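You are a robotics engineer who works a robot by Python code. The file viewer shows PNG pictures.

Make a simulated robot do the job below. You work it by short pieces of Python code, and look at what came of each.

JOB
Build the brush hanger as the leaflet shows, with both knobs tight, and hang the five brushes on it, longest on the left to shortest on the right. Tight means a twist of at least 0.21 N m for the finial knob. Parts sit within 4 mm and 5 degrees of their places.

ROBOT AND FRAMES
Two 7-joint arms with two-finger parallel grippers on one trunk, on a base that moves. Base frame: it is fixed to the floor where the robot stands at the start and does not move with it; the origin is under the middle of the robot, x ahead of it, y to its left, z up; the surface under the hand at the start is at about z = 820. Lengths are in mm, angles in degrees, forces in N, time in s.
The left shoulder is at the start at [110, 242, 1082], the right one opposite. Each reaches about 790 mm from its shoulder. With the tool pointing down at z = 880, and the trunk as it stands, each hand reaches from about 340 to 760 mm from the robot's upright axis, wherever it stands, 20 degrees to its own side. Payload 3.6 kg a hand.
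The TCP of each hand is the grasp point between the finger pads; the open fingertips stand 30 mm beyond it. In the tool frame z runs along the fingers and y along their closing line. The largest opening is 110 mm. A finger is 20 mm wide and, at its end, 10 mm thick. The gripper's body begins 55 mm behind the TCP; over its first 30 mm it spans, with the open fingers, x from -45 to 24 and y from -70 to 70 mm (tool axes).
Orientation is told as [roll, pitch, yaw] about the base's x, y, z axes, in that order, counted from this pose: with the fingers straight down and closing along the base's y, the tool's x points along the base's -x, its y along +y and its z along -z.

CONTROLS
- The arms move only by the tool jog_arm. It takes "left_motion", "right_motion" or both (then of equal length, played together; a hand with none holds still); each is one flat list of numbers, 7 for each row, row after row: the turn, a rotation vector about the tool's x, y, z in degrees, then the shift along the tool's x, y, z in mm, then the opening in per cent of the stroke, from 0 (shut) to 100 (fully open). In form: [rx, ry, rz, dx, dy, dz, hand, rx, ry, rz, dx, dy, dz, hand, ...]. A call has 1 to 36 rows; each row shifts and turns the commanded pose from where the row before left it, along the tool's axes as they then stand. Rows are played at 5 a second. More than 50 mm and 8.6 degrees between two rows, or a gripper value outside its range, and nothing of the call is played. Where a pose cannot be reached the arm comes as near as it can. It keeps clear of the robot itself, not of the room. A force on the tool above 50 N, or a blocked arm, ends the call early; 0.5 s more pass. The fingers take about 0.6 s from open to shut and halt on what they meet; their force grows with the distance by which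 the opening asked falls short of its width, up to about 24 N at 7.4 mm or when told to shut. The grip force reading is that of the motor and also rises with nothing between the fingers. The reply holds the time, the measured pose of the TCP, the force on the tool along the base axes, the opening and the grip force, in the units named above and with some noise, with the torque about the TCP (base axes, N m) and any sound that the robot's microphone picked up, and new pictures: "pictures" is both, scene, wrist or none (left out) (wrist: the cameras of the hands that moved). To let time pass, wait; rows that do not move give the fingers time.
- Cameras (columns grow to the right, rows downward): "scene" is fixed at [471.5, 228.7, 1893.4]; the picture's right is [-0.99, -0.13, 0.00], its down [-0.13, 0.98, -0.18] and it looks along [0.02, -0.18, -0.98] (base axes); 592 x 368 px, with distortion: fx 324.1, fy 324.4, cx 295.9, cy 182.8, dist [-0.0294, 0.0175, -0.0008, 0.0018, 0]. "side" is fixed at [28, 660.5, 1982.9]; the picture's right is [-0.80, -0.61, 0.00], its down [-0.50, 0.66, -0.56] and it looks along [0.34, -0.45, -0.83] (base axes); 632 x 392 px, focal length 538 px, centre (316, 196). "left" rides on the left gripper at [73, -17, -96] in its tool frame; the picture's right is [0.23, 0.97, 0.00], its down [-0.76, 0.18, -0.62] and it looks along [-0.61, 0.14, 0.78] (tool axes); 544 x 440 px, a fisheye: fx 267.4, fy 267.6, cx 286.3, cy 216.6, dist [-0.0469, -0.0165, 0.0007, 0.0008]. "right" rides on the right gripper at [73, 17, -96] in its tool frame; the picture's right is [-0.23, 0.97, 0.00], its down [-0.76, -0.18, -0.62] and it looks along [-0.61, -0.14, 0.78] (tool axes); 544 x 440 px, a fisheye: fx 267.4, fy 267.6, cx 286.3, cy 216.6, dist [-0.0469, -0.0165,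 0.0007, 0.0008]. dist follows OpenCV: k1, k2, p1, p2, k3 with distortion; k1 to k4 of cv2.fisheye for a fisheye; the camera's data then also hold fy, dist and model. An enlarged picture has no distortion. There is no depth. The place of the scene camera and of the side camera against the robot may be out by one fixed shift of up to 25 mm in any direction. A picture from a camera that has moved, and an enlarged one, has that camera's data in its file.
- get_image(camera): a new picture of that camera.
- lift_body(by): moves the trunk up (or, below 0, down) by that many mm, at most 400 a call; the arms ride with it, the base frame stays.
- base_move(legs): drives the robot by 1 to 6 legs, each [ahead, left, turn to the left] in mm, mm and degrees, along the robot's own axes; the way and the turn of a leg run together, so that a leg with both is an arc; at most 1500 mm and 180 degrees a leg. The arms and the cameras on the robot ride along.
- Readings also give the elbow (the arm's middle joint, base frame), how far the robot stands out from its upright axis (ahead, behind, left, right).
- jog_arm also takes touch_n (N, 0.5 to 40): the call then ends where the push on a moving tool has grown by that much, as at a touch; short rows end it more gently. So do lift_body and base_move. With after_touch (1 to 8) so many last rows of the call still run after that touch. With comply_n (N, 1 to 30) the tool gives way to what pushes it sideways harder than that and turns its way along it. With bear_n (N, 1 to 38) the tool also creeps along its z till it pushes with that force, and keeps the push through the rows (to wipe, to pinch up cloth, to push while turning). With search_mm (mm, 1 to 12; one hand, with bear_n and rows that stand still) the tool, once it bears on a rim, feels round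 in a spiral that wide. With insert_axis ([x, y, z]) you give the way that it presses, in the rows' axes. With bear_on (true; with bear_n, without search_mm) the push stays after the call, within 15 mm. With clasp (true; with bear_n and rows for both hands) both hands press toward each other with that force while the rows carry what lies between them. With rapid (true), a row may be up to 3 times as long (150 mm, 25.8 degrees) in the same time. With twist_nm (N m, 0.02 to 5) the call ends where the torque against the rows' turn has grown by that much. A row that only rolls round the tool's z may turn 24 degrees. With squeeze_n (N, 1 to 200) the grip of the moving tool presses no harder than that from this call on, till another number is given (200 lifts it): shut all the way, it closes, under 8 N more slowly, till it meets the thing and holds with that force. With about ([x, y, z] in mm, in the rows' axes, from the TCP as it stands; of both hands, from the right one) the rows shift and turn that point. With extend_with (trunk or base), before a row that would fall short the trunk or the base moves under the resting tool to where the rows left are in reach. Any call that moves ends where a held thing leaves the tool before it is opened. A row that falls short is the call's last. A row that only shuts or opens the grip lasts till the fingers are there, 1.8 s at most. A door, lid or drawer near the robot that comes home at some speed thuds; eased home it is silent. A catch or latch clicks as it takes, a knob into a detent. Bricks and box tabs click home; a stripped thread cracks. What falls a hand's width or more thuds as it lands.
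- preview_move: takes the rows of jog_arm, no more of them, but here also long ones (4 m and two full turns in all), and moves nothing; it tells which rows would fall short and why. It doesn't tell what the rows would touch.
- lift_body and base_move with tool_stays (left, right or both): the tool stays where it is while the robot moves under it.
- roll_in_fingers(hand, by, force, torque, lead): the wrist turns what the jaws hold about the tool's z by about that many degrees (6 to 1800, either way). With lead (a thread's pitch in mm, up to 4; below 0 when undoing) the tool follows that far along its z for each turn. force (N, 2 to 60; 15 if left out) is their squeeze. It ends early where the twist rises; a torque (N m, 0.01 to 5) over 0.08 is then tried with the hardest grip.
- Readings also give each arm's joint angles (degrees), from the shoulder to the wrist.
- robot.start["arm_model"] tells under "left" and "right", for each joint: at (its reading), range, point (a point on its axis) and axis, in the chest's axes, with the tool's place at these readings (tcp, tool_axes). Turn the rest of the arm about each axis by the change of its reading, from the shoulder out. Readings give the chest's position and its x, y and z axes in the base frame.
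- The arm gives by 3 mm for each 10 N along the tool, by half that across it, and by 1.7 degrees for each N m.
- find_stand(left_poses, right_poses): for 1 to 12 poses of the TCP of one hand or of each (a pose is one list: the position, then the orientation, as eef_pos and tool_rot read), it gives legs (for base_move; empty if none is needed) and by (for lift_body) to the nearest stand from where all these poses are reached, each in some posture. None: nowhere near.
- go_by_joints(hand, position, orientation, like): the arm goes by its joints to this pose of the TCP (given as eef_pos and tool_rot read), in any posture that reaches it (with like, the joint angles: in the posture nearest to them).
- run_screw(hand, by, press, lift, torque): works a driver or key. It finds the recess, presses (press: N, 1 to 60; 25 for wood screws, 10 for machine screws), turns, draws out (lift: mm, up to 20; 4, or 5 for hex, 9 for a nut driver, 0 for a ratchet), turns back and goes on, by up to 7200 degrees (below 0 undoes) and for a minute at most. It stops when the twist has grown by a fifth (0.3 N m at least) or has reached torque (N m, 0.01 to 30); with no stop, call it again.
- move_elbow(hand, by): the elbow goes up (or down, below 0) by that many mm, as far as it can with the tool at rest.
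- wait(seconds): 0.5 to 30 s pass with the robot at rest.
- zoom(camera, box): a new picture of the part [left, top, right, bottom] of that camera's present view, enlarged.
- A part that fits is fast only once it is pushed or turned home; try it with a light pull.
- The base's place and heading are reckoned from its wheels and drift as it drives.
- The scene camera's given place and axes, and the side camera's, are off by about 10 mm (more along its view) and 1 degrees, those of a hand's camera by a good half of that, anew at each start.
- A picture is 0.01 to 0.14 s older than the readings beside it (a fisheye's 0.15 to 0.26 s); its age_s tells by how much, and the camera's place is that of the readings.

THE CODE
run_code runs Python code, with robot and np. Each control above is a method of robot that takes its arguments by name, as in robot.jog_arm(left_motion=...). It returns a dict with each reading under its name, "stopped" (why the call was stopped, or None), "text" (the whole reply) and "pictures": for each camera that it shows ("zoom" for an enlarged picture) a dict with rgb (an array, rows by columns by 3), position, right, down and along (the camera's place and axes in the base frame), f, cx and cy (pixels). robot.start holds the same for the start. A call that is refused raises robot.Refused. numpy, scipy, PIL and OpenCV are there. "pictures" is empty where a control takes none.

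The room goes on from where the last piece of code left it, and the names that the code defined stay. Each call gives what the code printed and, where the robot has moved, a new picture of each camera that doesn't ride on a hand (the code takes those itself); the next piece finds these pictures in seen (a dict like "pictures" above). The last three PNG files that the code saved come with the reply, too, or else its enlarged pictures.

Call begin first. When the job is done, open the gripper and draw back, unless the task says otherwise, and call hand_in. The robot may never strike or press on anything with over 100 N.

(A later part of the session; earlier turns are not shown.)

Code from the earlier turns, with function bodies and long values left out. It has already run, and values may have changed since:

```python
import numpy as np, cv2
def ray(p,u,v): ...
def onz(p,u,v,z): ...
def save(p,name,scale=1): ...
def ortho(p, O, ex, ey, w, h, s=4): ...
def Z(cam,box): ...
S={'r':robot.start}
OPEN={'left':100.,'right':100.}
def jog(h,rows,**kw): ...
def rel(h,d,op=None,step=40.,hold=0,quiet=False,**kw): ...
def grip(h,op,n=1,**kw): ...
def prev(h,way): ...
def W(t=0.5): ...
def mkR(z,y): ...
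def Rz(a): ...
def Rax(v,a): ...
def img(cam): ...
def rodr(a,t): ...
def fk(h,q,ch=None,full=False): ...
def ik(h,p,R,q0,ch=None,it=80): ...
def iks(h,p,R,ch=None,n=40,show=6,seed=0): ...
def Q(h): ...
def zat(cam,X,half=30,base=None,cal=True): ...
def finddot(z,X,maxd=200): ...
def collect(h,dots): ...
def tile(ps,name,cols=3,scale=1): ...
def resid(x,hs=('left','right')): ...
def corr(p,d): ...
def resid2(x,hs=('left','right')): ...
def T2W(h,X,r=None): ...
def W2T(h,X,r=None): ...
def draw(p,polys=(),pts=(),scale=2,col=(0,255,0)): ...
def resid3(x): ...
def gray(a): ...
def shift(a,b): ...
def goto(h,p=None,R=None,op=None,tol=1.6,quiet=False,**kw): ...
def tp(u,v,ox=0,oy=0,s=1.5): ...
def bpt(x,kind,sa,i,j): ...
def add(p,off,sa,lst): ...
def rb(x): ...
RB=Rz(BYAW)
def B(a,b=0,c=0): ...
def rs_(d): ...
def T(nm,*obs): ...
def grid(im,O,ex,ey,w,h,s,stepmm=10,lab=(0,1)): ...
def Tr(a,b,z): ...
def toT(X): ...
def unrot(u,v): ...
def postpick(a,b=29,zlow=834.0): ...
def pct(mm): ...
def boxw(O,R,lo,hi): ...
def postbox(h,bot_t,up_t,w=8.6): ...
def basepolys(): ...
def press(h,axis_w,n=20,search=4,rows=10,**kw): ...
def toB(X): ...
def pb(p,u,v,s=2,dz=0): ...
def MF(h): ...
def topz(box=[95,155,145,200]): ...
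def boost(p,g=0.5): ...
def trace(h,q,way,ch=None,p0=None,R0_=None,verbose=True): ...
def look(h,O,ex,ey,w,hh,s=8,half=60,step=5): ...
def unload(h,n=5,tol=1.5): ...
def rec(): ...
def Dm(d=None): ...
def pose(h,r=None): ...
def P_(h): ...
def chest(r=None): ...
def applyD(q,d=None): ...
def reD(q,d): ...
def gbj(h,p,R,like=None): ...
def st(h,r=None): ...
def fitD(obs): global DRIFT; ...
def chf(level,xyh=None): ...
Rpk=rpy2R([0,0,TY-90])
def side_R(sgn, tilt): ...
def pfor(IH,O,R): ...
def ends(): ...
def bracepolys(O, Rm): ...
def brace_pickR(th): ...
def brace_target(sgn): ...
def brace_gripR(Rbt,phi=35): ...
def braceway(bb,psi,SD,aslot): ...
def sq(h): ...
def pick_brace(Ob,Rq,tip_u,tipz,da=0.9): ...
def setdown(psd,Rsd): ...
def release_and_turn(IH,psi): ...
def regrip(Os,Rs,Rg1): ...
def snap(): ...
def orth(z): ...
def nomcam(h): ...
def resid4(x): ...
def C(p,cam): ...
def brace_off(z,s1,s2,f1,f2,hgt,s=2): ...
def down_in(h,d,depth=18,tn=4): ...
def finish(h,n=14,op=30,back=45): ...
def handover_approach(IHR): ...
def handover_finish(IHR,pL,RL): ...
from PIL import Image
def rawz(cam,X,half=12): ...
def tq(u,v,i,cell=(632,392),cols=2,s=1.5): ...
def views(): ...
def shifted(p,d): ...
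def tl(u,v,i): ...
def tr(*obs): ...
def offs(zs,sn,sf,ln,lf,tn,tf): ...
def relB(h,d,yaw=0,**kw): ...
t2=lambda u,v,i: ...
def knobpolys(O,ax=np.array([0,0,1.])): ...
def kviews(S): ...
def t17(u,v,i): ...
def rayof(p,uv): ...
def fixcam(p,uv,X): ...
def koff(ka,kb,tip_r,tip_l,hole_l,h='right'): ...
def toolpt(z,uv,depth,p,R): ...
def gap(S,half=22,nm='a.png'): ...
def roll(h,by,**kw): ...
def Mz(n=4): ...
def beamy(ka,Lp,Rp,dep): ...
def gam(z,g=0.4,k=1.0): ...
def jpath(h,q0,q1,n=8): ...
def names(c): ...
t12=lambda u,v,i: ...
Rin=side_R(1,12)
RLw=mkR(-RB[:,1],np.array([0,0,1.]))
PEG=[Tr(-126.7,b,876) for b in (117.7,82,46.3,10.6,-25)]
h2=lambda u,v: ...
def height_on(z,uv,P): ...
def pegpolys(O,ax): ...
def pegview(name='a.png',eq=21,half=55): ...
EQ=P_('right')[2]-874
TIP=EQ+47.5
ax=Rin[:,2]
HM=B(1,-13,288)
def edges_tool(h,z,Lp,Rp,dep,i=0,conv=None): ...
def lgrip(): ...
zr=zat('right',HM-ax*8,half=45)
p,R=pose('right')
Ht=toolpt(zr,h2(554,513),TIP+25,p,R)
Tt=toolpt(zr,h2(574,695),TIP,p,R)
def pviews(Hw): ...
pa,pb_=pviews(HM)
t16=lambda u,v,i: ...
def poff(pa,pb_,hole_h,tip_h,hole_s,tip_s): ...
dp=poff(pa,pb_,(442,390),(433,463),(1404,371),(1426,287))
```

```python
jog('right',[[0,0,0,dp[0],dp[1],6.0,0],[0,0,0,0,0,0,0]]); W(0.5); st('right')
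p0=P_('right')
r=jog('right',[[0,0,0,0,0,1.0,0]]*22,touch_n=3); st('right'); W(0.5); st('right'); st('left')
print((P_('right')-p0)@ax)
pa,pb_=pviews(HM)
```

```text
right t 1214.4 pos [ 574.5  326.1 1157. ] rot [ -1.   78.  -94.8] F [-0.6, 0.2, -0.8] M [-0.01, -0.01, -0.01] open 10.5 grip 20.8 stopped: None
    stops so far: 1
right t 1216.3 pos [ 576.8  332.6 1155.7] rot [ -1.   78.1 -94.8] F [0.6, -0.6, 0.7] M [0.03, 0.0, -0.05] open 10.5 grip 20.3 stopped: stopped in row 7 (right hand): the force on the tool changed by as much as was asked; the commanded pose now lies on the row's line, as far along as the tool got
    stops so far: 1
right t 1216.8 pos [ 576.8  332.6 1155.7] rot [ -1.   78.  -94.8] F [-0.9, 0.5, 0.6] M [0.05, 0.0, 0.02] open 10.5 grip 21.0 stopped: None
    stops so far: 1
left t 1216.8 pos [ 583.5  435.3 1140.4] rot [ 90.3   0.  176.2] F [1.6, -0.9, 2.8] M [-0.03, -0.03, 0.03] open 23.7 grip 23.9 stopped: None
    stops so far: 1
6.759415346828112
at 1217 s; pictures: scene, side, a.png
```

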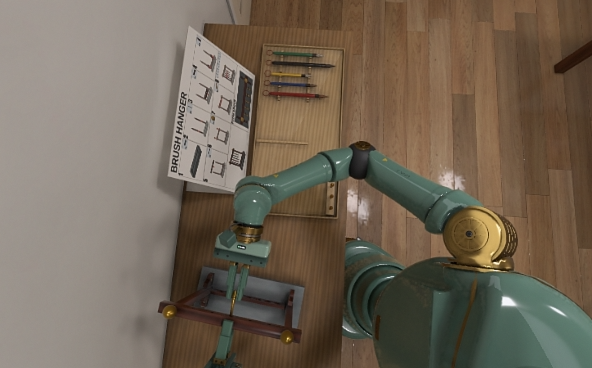

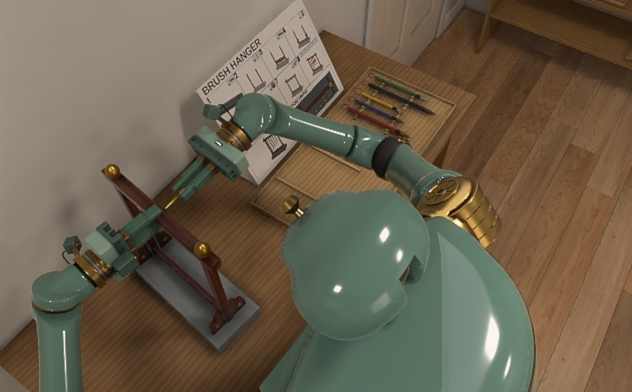

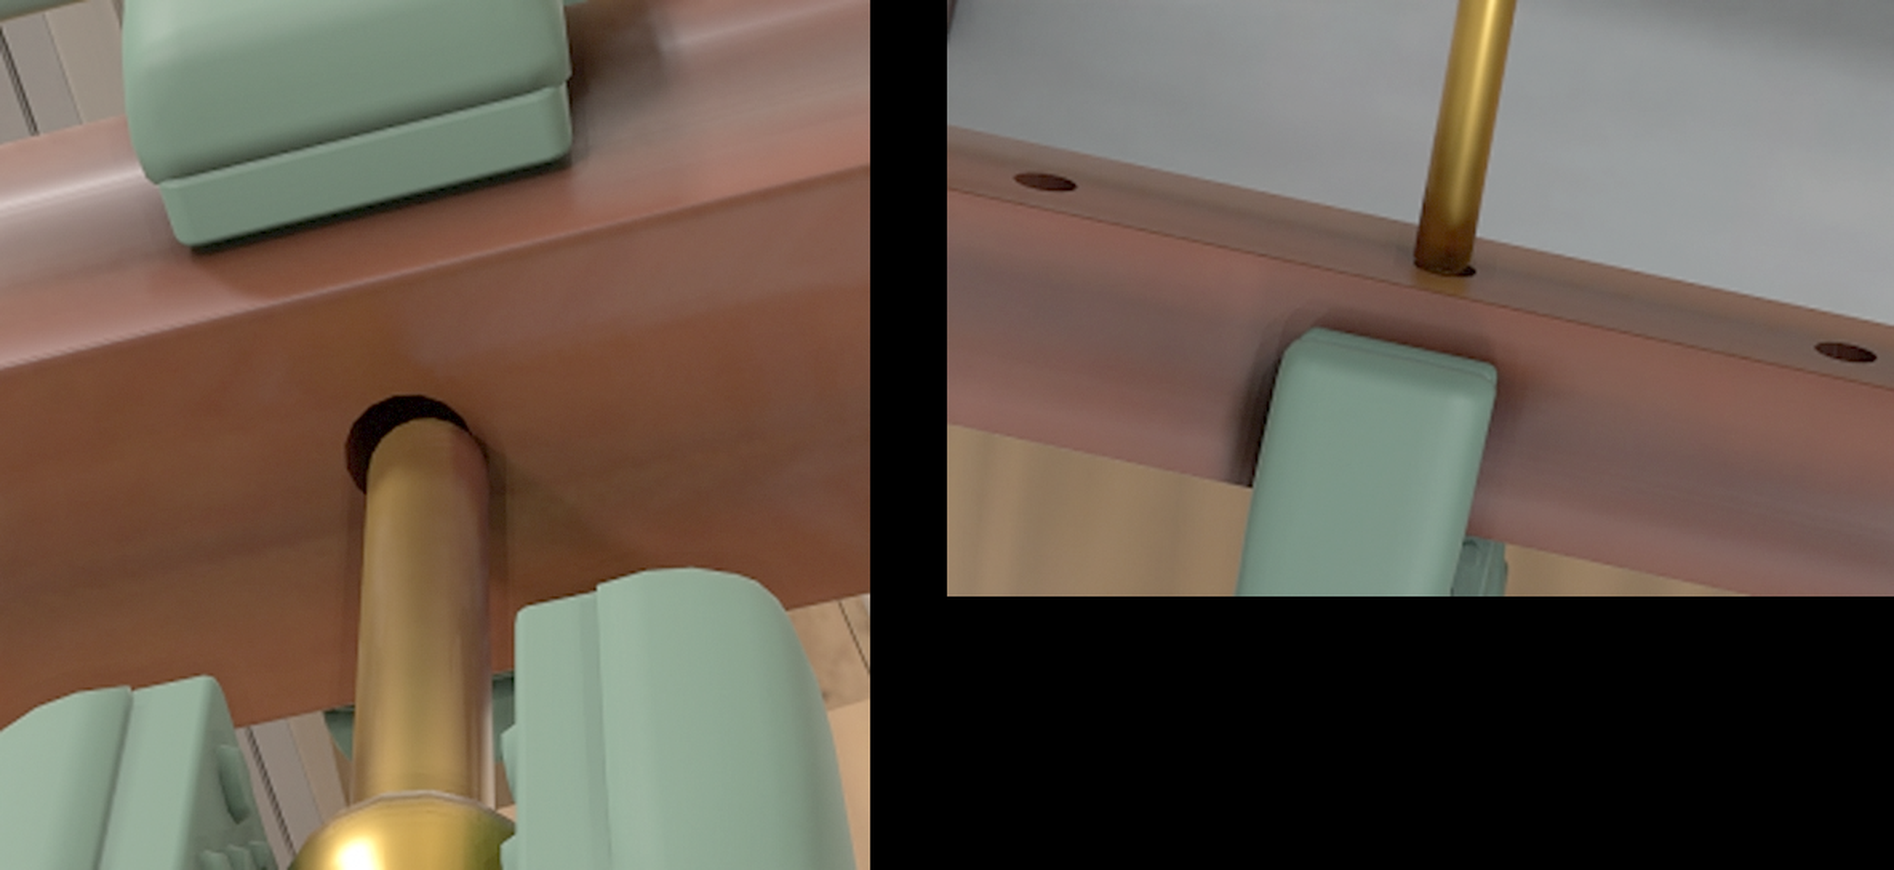

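```python
p,R=pose('right')
d=toolpt(pa,t16(409,454,0),TIP-0.7,p,R)-toolpt(pa,t16(427,470,0),TIP-0.7,p,R); print(d)
jog('right',[[0,0,0,d[0],d[1],-0.3,0],[0,0,0,0,0,0,0]]); W(0.5)
p0=P_('right')
r=jog('right',[[0,0,0,0,0,1.0,0]]*18,touch_n=4); st('right'); W(0.5); st('right'); st('left')
print((P_('right')-p0)@ax)
pa,pb_=pviews(HM)
```

```text
[ 0.98 -0.67 -0.  ]
right t 1221.7 pos [ 577.6  348.5 1152.7] rot [ -0.7  78.  -94.8] F [0.9, -0.5, -0.4] M [0.06, -0.04, -0.08] open 10.5 grip 21.1 stopped: None
    stops so far: 1
right t 1222.2 pos [ 577.5  348.5 1152.4] rot [ -0.9  77.9 -94.9] F [2.4, -0.1, 0.7] M [-0.01, -0.01, -0.11] open 10.5 grip 21.3 stopped: None
    stops so far: 1
left t 1222.2 pos [ 583.3  435.3 1140.4] rot [ 90.3   0.  176.2] F [0.6, 1.1, 2.2] M [-0.03, -0.01, 0.02] open 23.7 grip 24.1 stopped: None
    stops so far: 1
18.637462994377145
at 1222 s; pictures: scene, side, a.png
```

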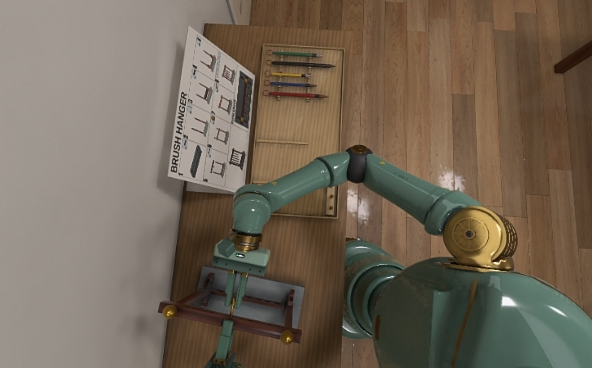

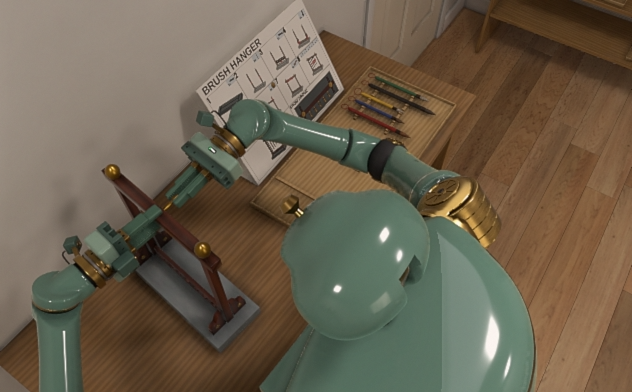

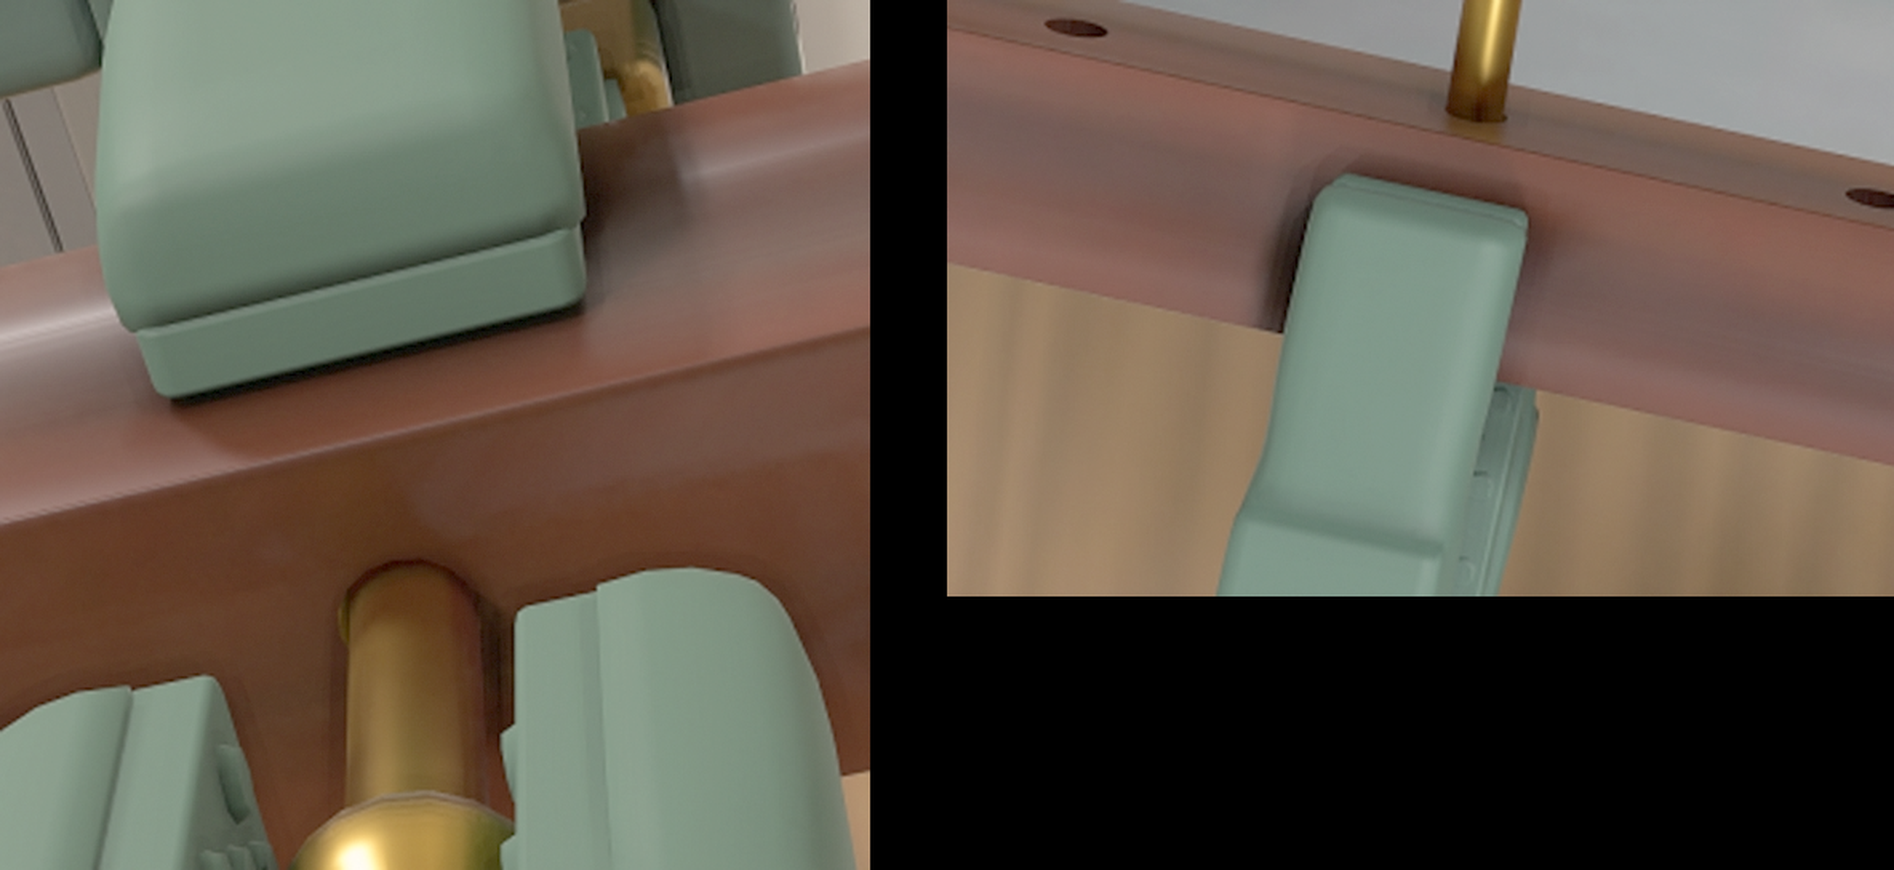

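```python
def pdepth(pa,top):
    # depth of the hole's mouth along the tool, from the top of the mouth in the picture
    p,R=pose('right'); o,dv=ray(pa,*t16(*top,0)); ot=R.T@(o-p); dt=R.T@dv
    t=(3.2-ot[0])/dt[0]; zt=(ot+t*dt)[2]+3.2*np.tan(np.radians(12)); return TIP-zt
print('depth',pdepth(pa,(412,561)))
jog('right',[[0,0,0,0,0.5,0,0],[0,0,0,0,0,0,0]])
p0=P_('right'); l0=P_('left')
r=press('right',ax,8,None,8); W(0.5); st('right'); st('left'); print(MF('right'),MF('left'))
print((P_('right')-p0)@ax,(P_('left')-l0)@ax)
pa,pb_=pviews(HM)
```

```text
depth 18.39763131763565
right t 1224.7 pos [ 578.9  351.1 1151.9] rot [ -0.8  78.1 -94.7] F [-1.1, -6.8, 2.8] M [0.01, 0.0, 0.01] open 10.5 grip 20.7 stopped: None
    stops so far: 1
right t 1225.2 pos [ 578.9  351.2 1151.9] rot [ -0.8  78.1 -94.7] F [-0.5, -7.1, 2.1] M [0.04, 0.01, 0.02] open 10.5 grip 20.6 stopped: None
    stops so far: 1
left t 1225.2 pos [ 583.   437.7 1140.4] rot [ 90.6   0.  176.4] F [1.2, 7.2, 2.7] M [-0.27, -0.05, 0.01] open 23.7 grip 22.9 stopped: None
    stops so far: 1
[-0.93 -7.85  2.94] [1.2  6.16 2.36]
3.9552010442724947 2.3176356436721974
at 1225 s; pictures: scene, side, a.png
```

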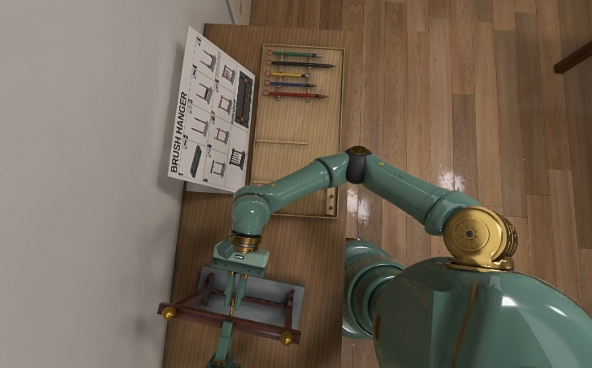

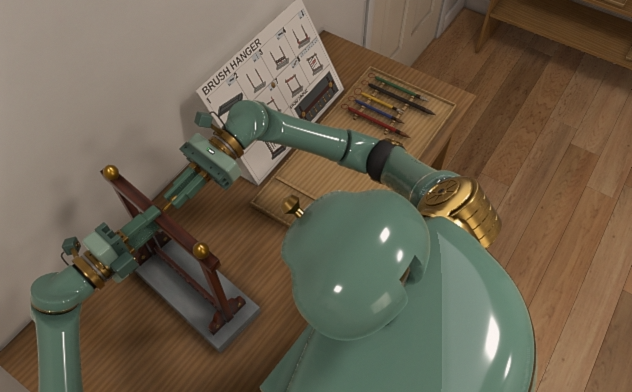

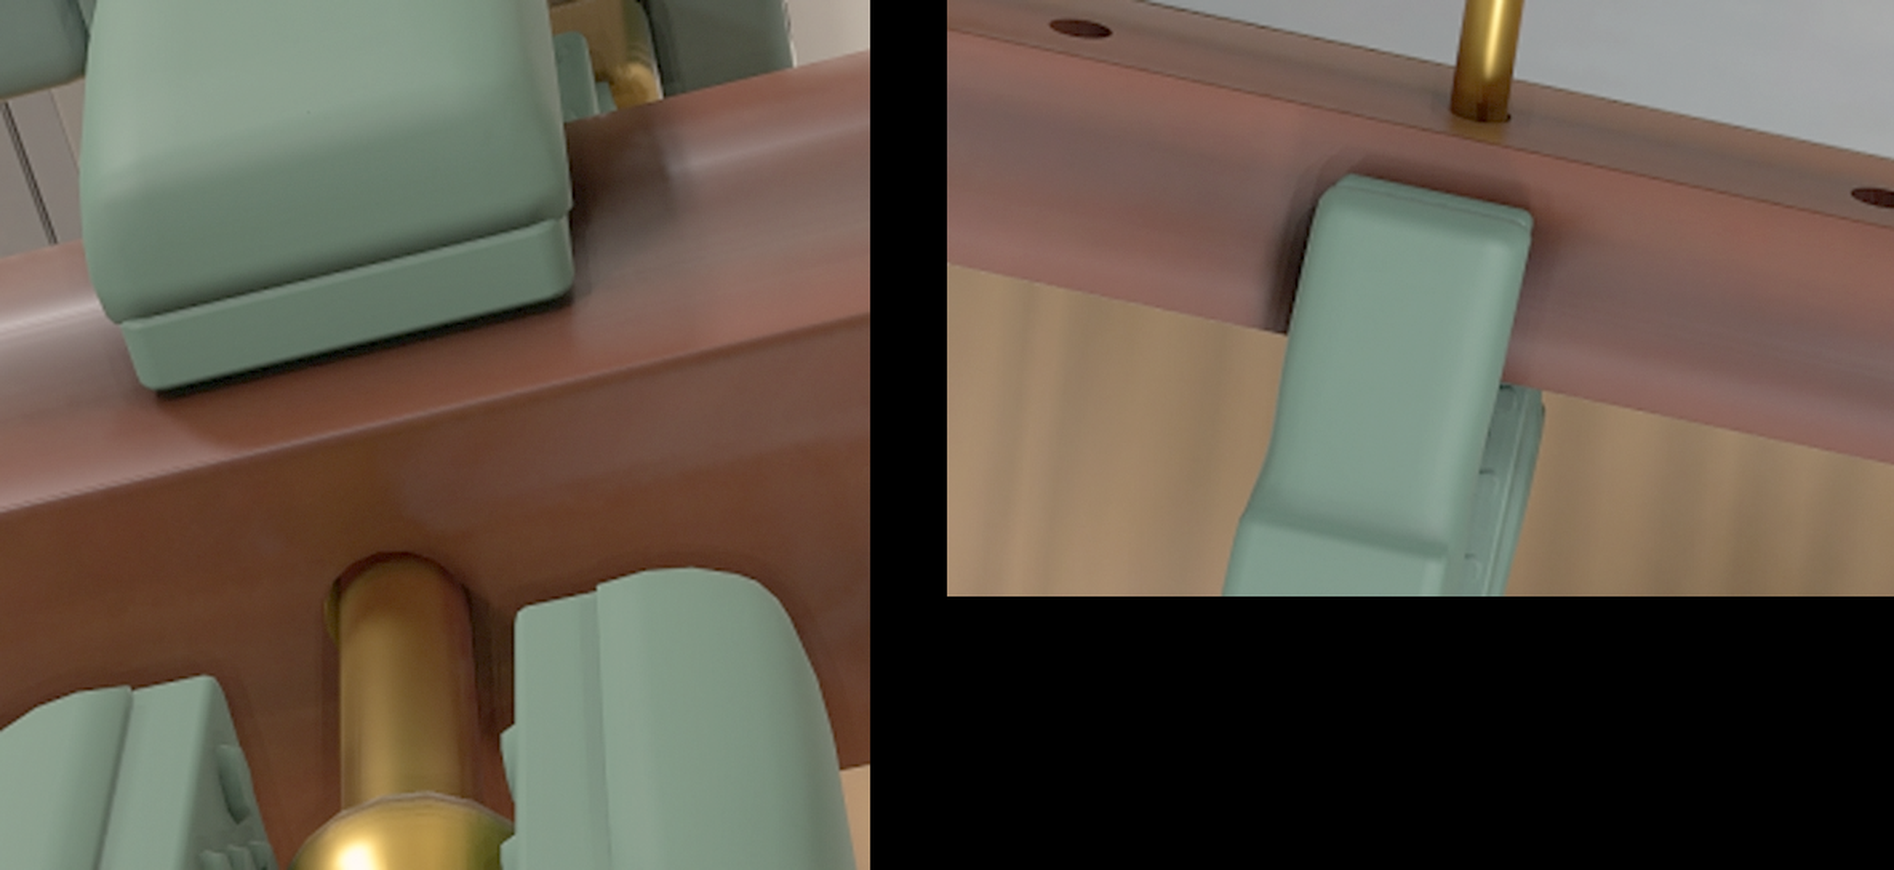

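```python
print('depth',pdepth(pa,(400,552)))
unload('right'); W(0.5); print(MF('right'),MF('left'))
p0=P_('right')
for i in range(3):
    r=jog('right',[[0,0,0,0,0,-1.2,0]],touch_n=3); W(0.5); print(MF('right'),MF('left'),r['stopped'])
    if MF('right')[1]>2.5: break
pa,pb_=pviews(HM)
```

```text
depth 17.1287044448433
unloaded [ 577.2  348.8 1154.3] [-0.22  0.23  0.57]
[0.36 0.36 0.54] [0.76 0.03 2.51]
[ 0.07 -0.18  0.65] [ 0.56 -0.14  2.66] None
[ 0.92  0.03 -0.67] [-0.24 -0.23  2.67] None
[ 1.04  0.3  -1.03] [ 0.33 -0.22  2.74] None
at 1234 s; pictures: scene, side, a.png
```

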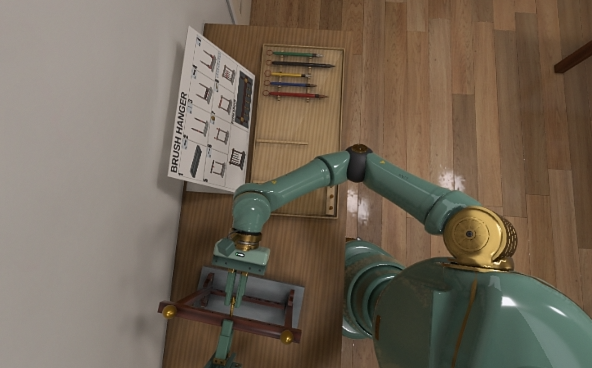

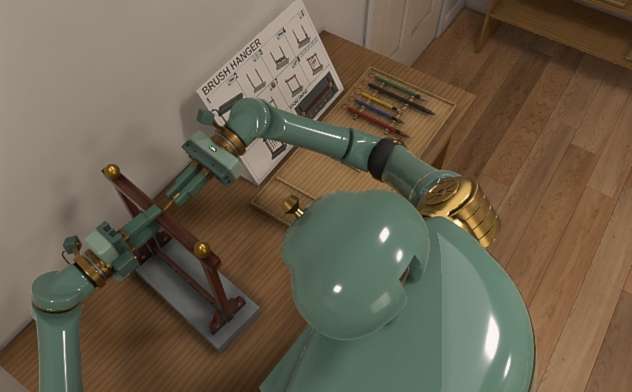

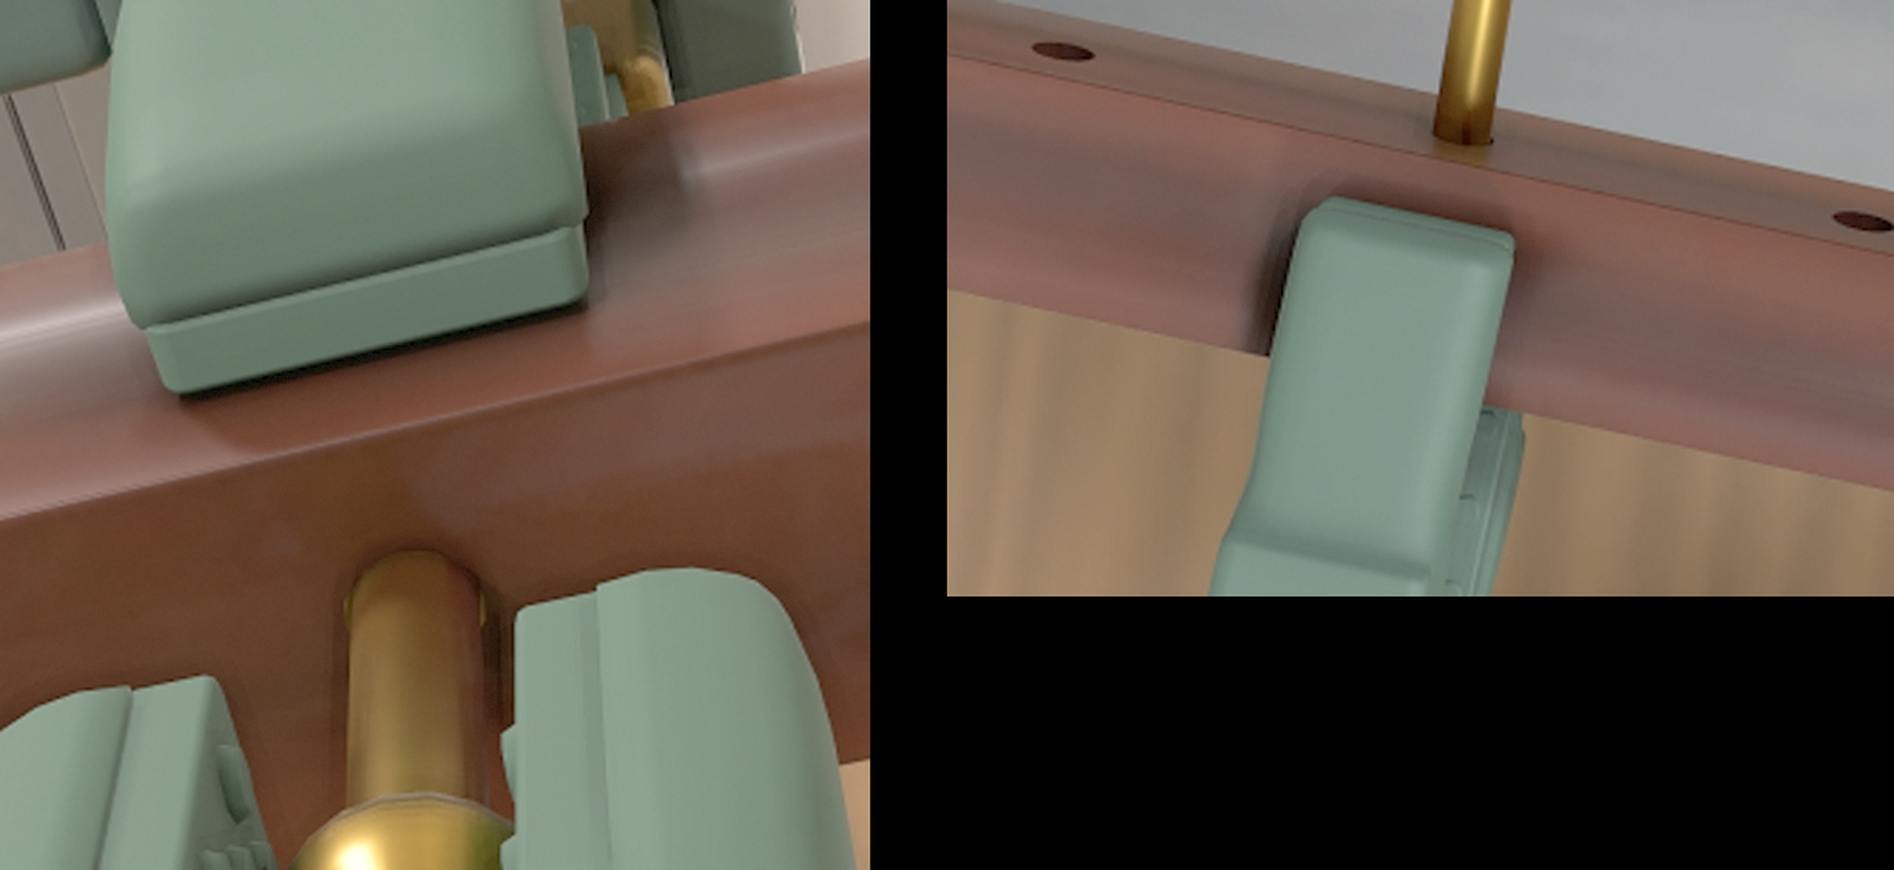

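```python
r=jog('right',[[0,0,0,0,0,1.0,0]]*7,touch_n=4)
r=press('right',ax,13,None,6); W(0.5); print(MF('right'),MF('left')); print(r['text'][-200:])
pa,pb_=pviews(HM); print('depth',pdepth(pa,(400,552)))
unload('right'); 
grip('right',pct(24),n=3); jog('right',[[0,0,0,0,0,-10,OPEN['right']]]*4); W(0.5); st('right')
zs1=zat('scene',HM+[0,-10,5],half=16); zs2=Z('scene',[232,70,262,130])
save(zs1,'a.png',2); print(zs2['rgb'].shape)
im=Image.fromarray(np.rot90(zs2['rgb'],-1)); im.resize((im.width*2,im.height*2),Image.LANCZOS).save('b.png')
```

```text
right t 1237.2 pos [ 578.   353.5 1152.1] rot [ -1.  78. -95.] F [-0.5, -11.5, 3.6] M [0.01, -0.02, -0.01] open 10.5 grip 21.1 stopped: None
    stops so far: 1
[ -0.29 -11.26   3.03] [-0.46  9.1   1.57]
7, 408.0, 0.4]
stands out: [617.0, 321.0, 452.0, 471.0]
chest position: [106.4, 412.2, 1271.7]
chest axes: [[0.9966, 0.0055, -0.0818], [-0.0055, 1.0, 0.0002], [0.0818, 0.0002, 0.9966]]
stops so far: 1
depth 17.128704444843315
unloaded [ 578.4  350.1 1152.3] [ 0.03 -1.    0.37]
right t 1242.1 pos [ 578.3  350.8 1153.6] rot [ -1.1  78.1 -94.9] F [-1.0, 0.4, -0.2] M [-0.01, -0.02, 0.02] open 24.3 grip 0.0 stopped: None
    stops so far: 1
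right t 1243.8 pos [ 573.9  311.1 1160.3] rot [ -1.   77.9 -94.9] F [-0.8, 0.7, 0.1] M [0.0, 0.0, 0.02] open 24.3 grip 0.0 stopped: None
    stops so far: 1
(373, 592, 3)
at 1244 s; pictures: scene, side, a.png, b.png
```

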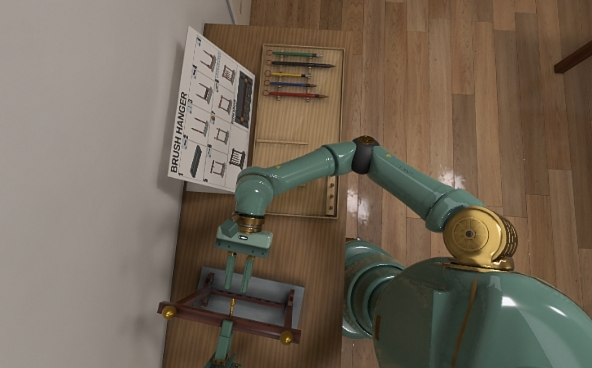

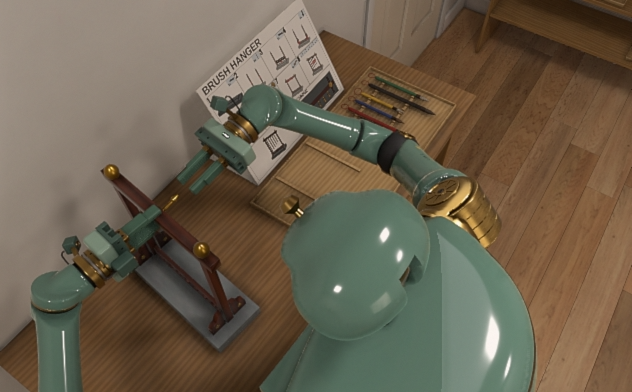

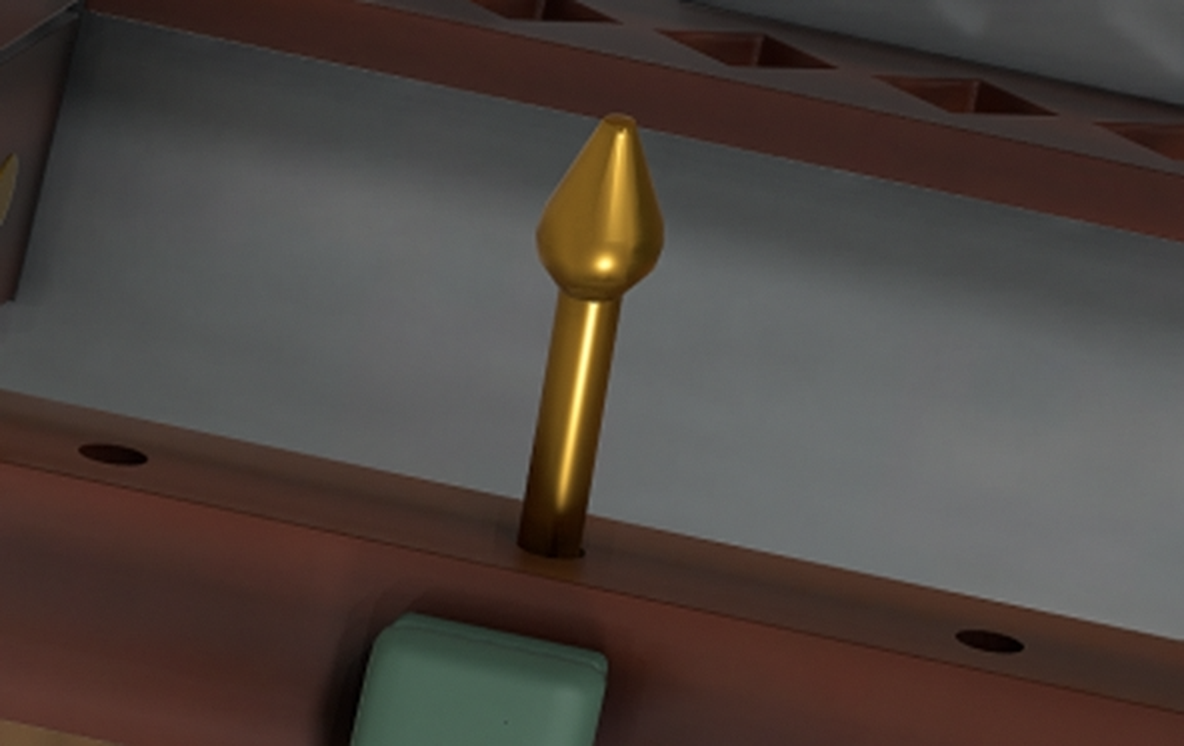

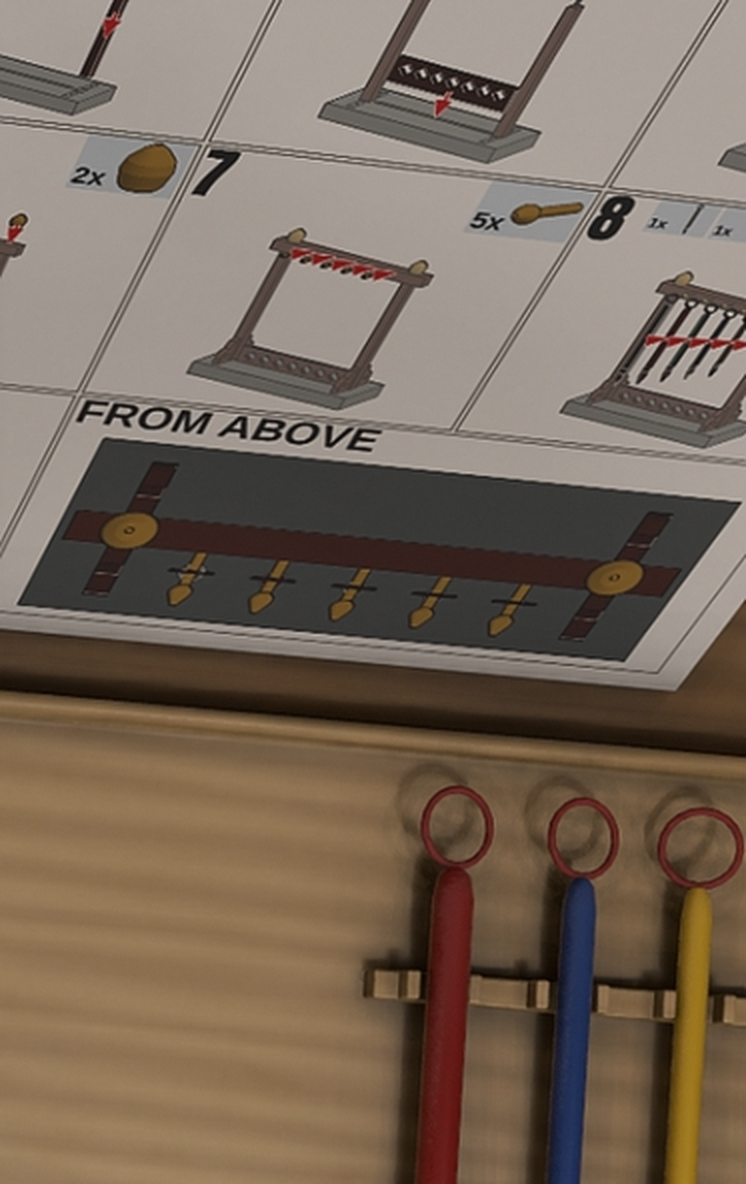

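```python
def lmove(a):
    grip('left',pct(40),n=3)
    p,R=pose('left'); pbm=toB(p)
    rel('left',RB@np.array([0,14,0]),step=14,quiet=True)
    goto('left',B(a,38,pbm[2]-0.5),RLw,quiet=True,tol=1.2)
    p,R=pose('left'); pb2=toB(p)
    rel('left',RB@np.array([0,23.5-pb2[1],0]),step=8,touch_n=3); W(0.5)
    zl=zat('left',B(a,9,285.5),half=70); return zl
def autoedges(zl,h='left',dep=11.0):
    # ortho picture of the beam's back face in the tool's axes; find its upper and lower edge
    p,R=pose(h); O=p+R[:,2]*dep+R[:,0]*(-2)
    o=ortho(zl,O,R[:,1],R[:,0],36,14,s=10).astype(float)
    red=(o[...,0]-o[...,1])/(o.sum(2)+20); prof=np.median(red,0)
    thr=0.06; idx=np.where(prof>thr)[0]; y=(np.arange(len(prof))+.5)/10-18
    print('beam edges',y[idx[0]].round(1),y[idx[-1]].round(1)); return y[idx[0]],y[idx[-1]],o.astype(np.uint8)
def fetch(i):
    goto('right',B(toB(P_('right'))[0]*0.5,-200,300),side_R(1,40),op=pct(26),quiet=True)
    goto('right',[460,110,1040],Rpk,quiet=True)
    goto('right',PEG[i]+[0.6,-0.7,50],Rpk); W(0.5); print(Q('right'))
    z=zat('right',PEG[i]+[0,0,-15],half=60); save(z,'a.png',2); return z
zl=lmove(-42); lo,hi,o=autoedges(zl); save(o,'b.png',2)
zp=fetch(3)
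```

```text
left t 1244.8 pos [ 583.8  435.7 1138.9] rot [ 90.2   0.1 176.2] F [0.6, 0.5, -0.7] M [-0.02, -0.01, 0.01] open 39.8 grip 0.0 stopped: None
    stops so far: 1
left t 1248.3 pos [ 538.6  435.8 1139.1] rot [ 90.2   0.1 176.2] F [-0.1, -1.2, -0.2] M [-0.03, -0.02, -0.02] open 39.8 grip 0.0 stopped: None
    stops so far: 1
beam edges -11.2 11.6
right t 1257.4 pos [373.3   2.7 927.3] rot [  0.3  -0.3 -86.3] F [-0.1, 0.5, 0.6] M [-0.02, -0.02, 0.03] open 26.3 grip 0.1 stopped: None
    stops so far: 1
[  49.6   88.5  -76.8  123.7 -131.9   76.3  -74.9]
at 1258 s; pictures: scene, side, b.png, a.png
```

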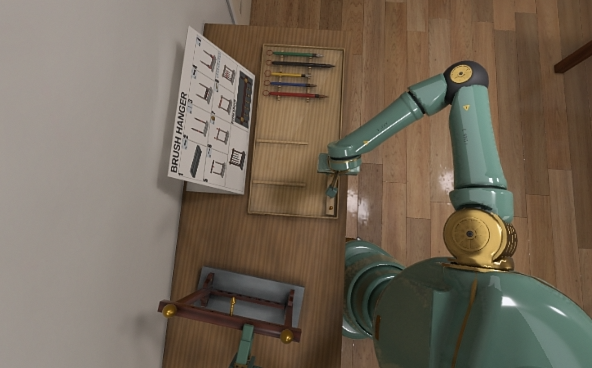

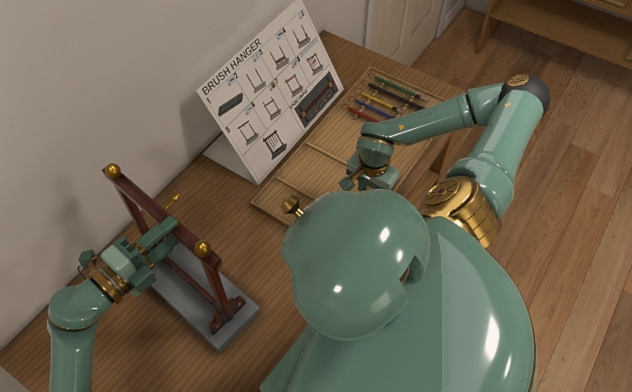

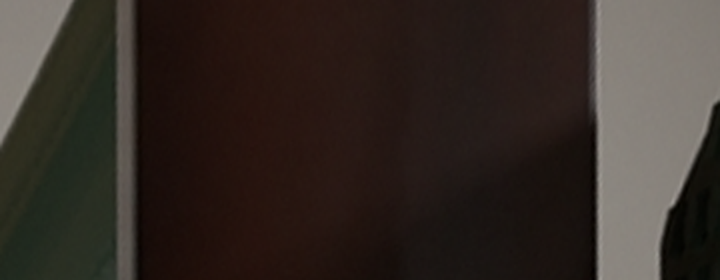

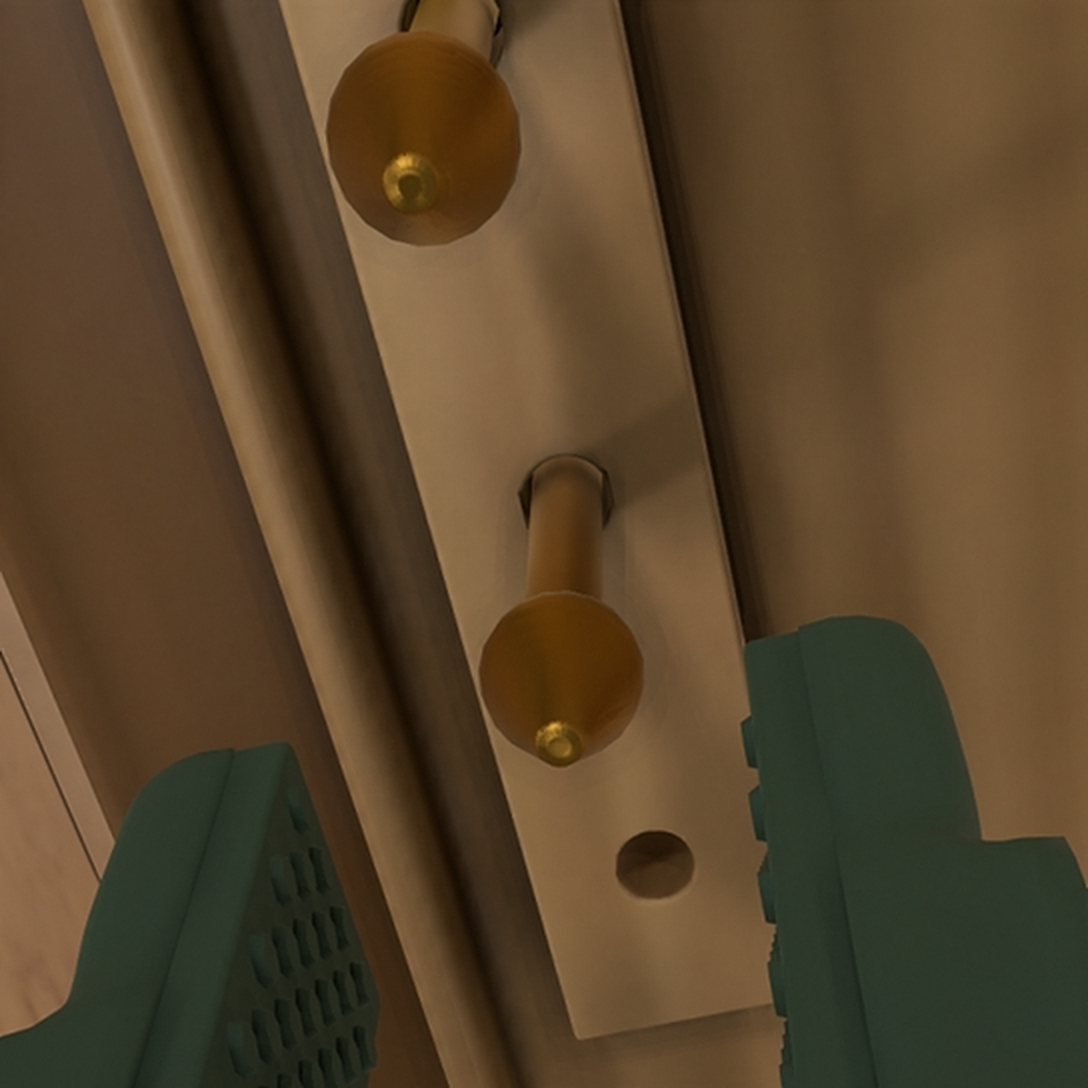

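```python
def takepeg(zp,hole,head):
    global EQ,TIP
    P1=onz(zp,*h2(*hole),840.4); P2=onz(zp,*h2(*head),874); print(P1.round(1),P2.round(1))
    Pm=(P1+P2)/2; p,R=pose('right')
    rel('right',[Pm[0]-p[0],Pm[1]-p[1],-10],step=10,quiet=True)
    rel('right',[0,0,895.5-(p[2]-10)],step=7,touch_n=3,quiet=True); W(0.5)
    grip('right',0,n=2,squeeze_n=7); W(0.5)
    grip('right',0,n=2,squeeze_n=200); W(0.5)
    EQ=(P_('right')[2]+895.5)/2-874; TIP=EQ+47.5
    r=rel('right',[0,0,30],step=5,touch_n=6,quiet=True); rel('right',[0,0,25],step=20); W(0.5)
    return pegview('b.png',eq=EQ)
def topeg(a):
    goto('right',[450,80,1060],Rpk,quiet=True)
    goto('right',B(a*0.5,-200,310),side_R(1,45),quiet=True)
    H=B(a,-12.5,289)
    goto('right',H-ax*(TIP+35),Rin,quiet=True); print(Q('right'))
    p,R=pose('right'); d=H-ax*(TIP+9)-p
    rel('right',d,step=7,touch_n=3); W(0.5)
    return pviews(H)
rel('left',[0,0,0.0],quiet=True); lgrip()
z=takepeg(zp,(566,497),(561,670))
pa,pb_=topeg(-41.8)
```

```text
left t 1260.0 pos [ 538.4  435.9 1139.6] rot [ 90.1   0.  176.4] F [-0.6, 0.7, 3.2] M [0.02, 0.03, 0.05] open 24.0 grip 7.2 stopped: None
    stops so far: 1
soft [-0.33  0.14  3.29] 24.0
left t 1261.0 pos [ 538.3  435.8 1139.6] rot [ 90.1   0.  176.5] F [1.4, 1.0, 4.1] M [0.04, 0.01, 0.01] open 24.0 grip 23.3 stopped: None
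    stops so far: 1
hard [0.81 0.39 3.99] 23.9 [0.03, -0.01, -0.01]
[374.2   2.3 840.4] [373.9   2.4 874. ]
right t 1265.8 pos [374.1   3.5 896. ] rot [  0.2  -0.3 -86.3] F [0.1, -0.6, 0.2] M [-0.03, 0.0, 0.04] open 10.6 grip 7.7 stopped: None
    stops so far: 1
right t 1266.7 pos [374.3   3.3 895.6] rot [  0.2  -0.3 -86.3] F [-1.3, -0.8, -0.4] M [0.0, -0.01, 0.03] open 10.3 grip 21.1 stopped: None
    stops so far: 1
right t 1269.6 pos [372.7   3.  949.8] rot [  0.2  -0.3 -86.3] F [0.3, -0.1, 0.5] M [0.02, 0.0, 0.01] open 10.3 grip 21.5 stopped: None
    stops so far: 1
[ 41.7  42.5 -29.2 107.1 -84.2  71.6 -71.8]
right t 1280.3 pos [ 532.3  324.7 1157.4] rot [  0.   78.1 -94. ] F [-0.1, -1.0, 0.5] M [0.03, 0.01, -0.01] open 10.3 grip 21.5 stopped: None
    stops so far: 1
at 1281 s; pictures: scene, side, b.png, a.png
```

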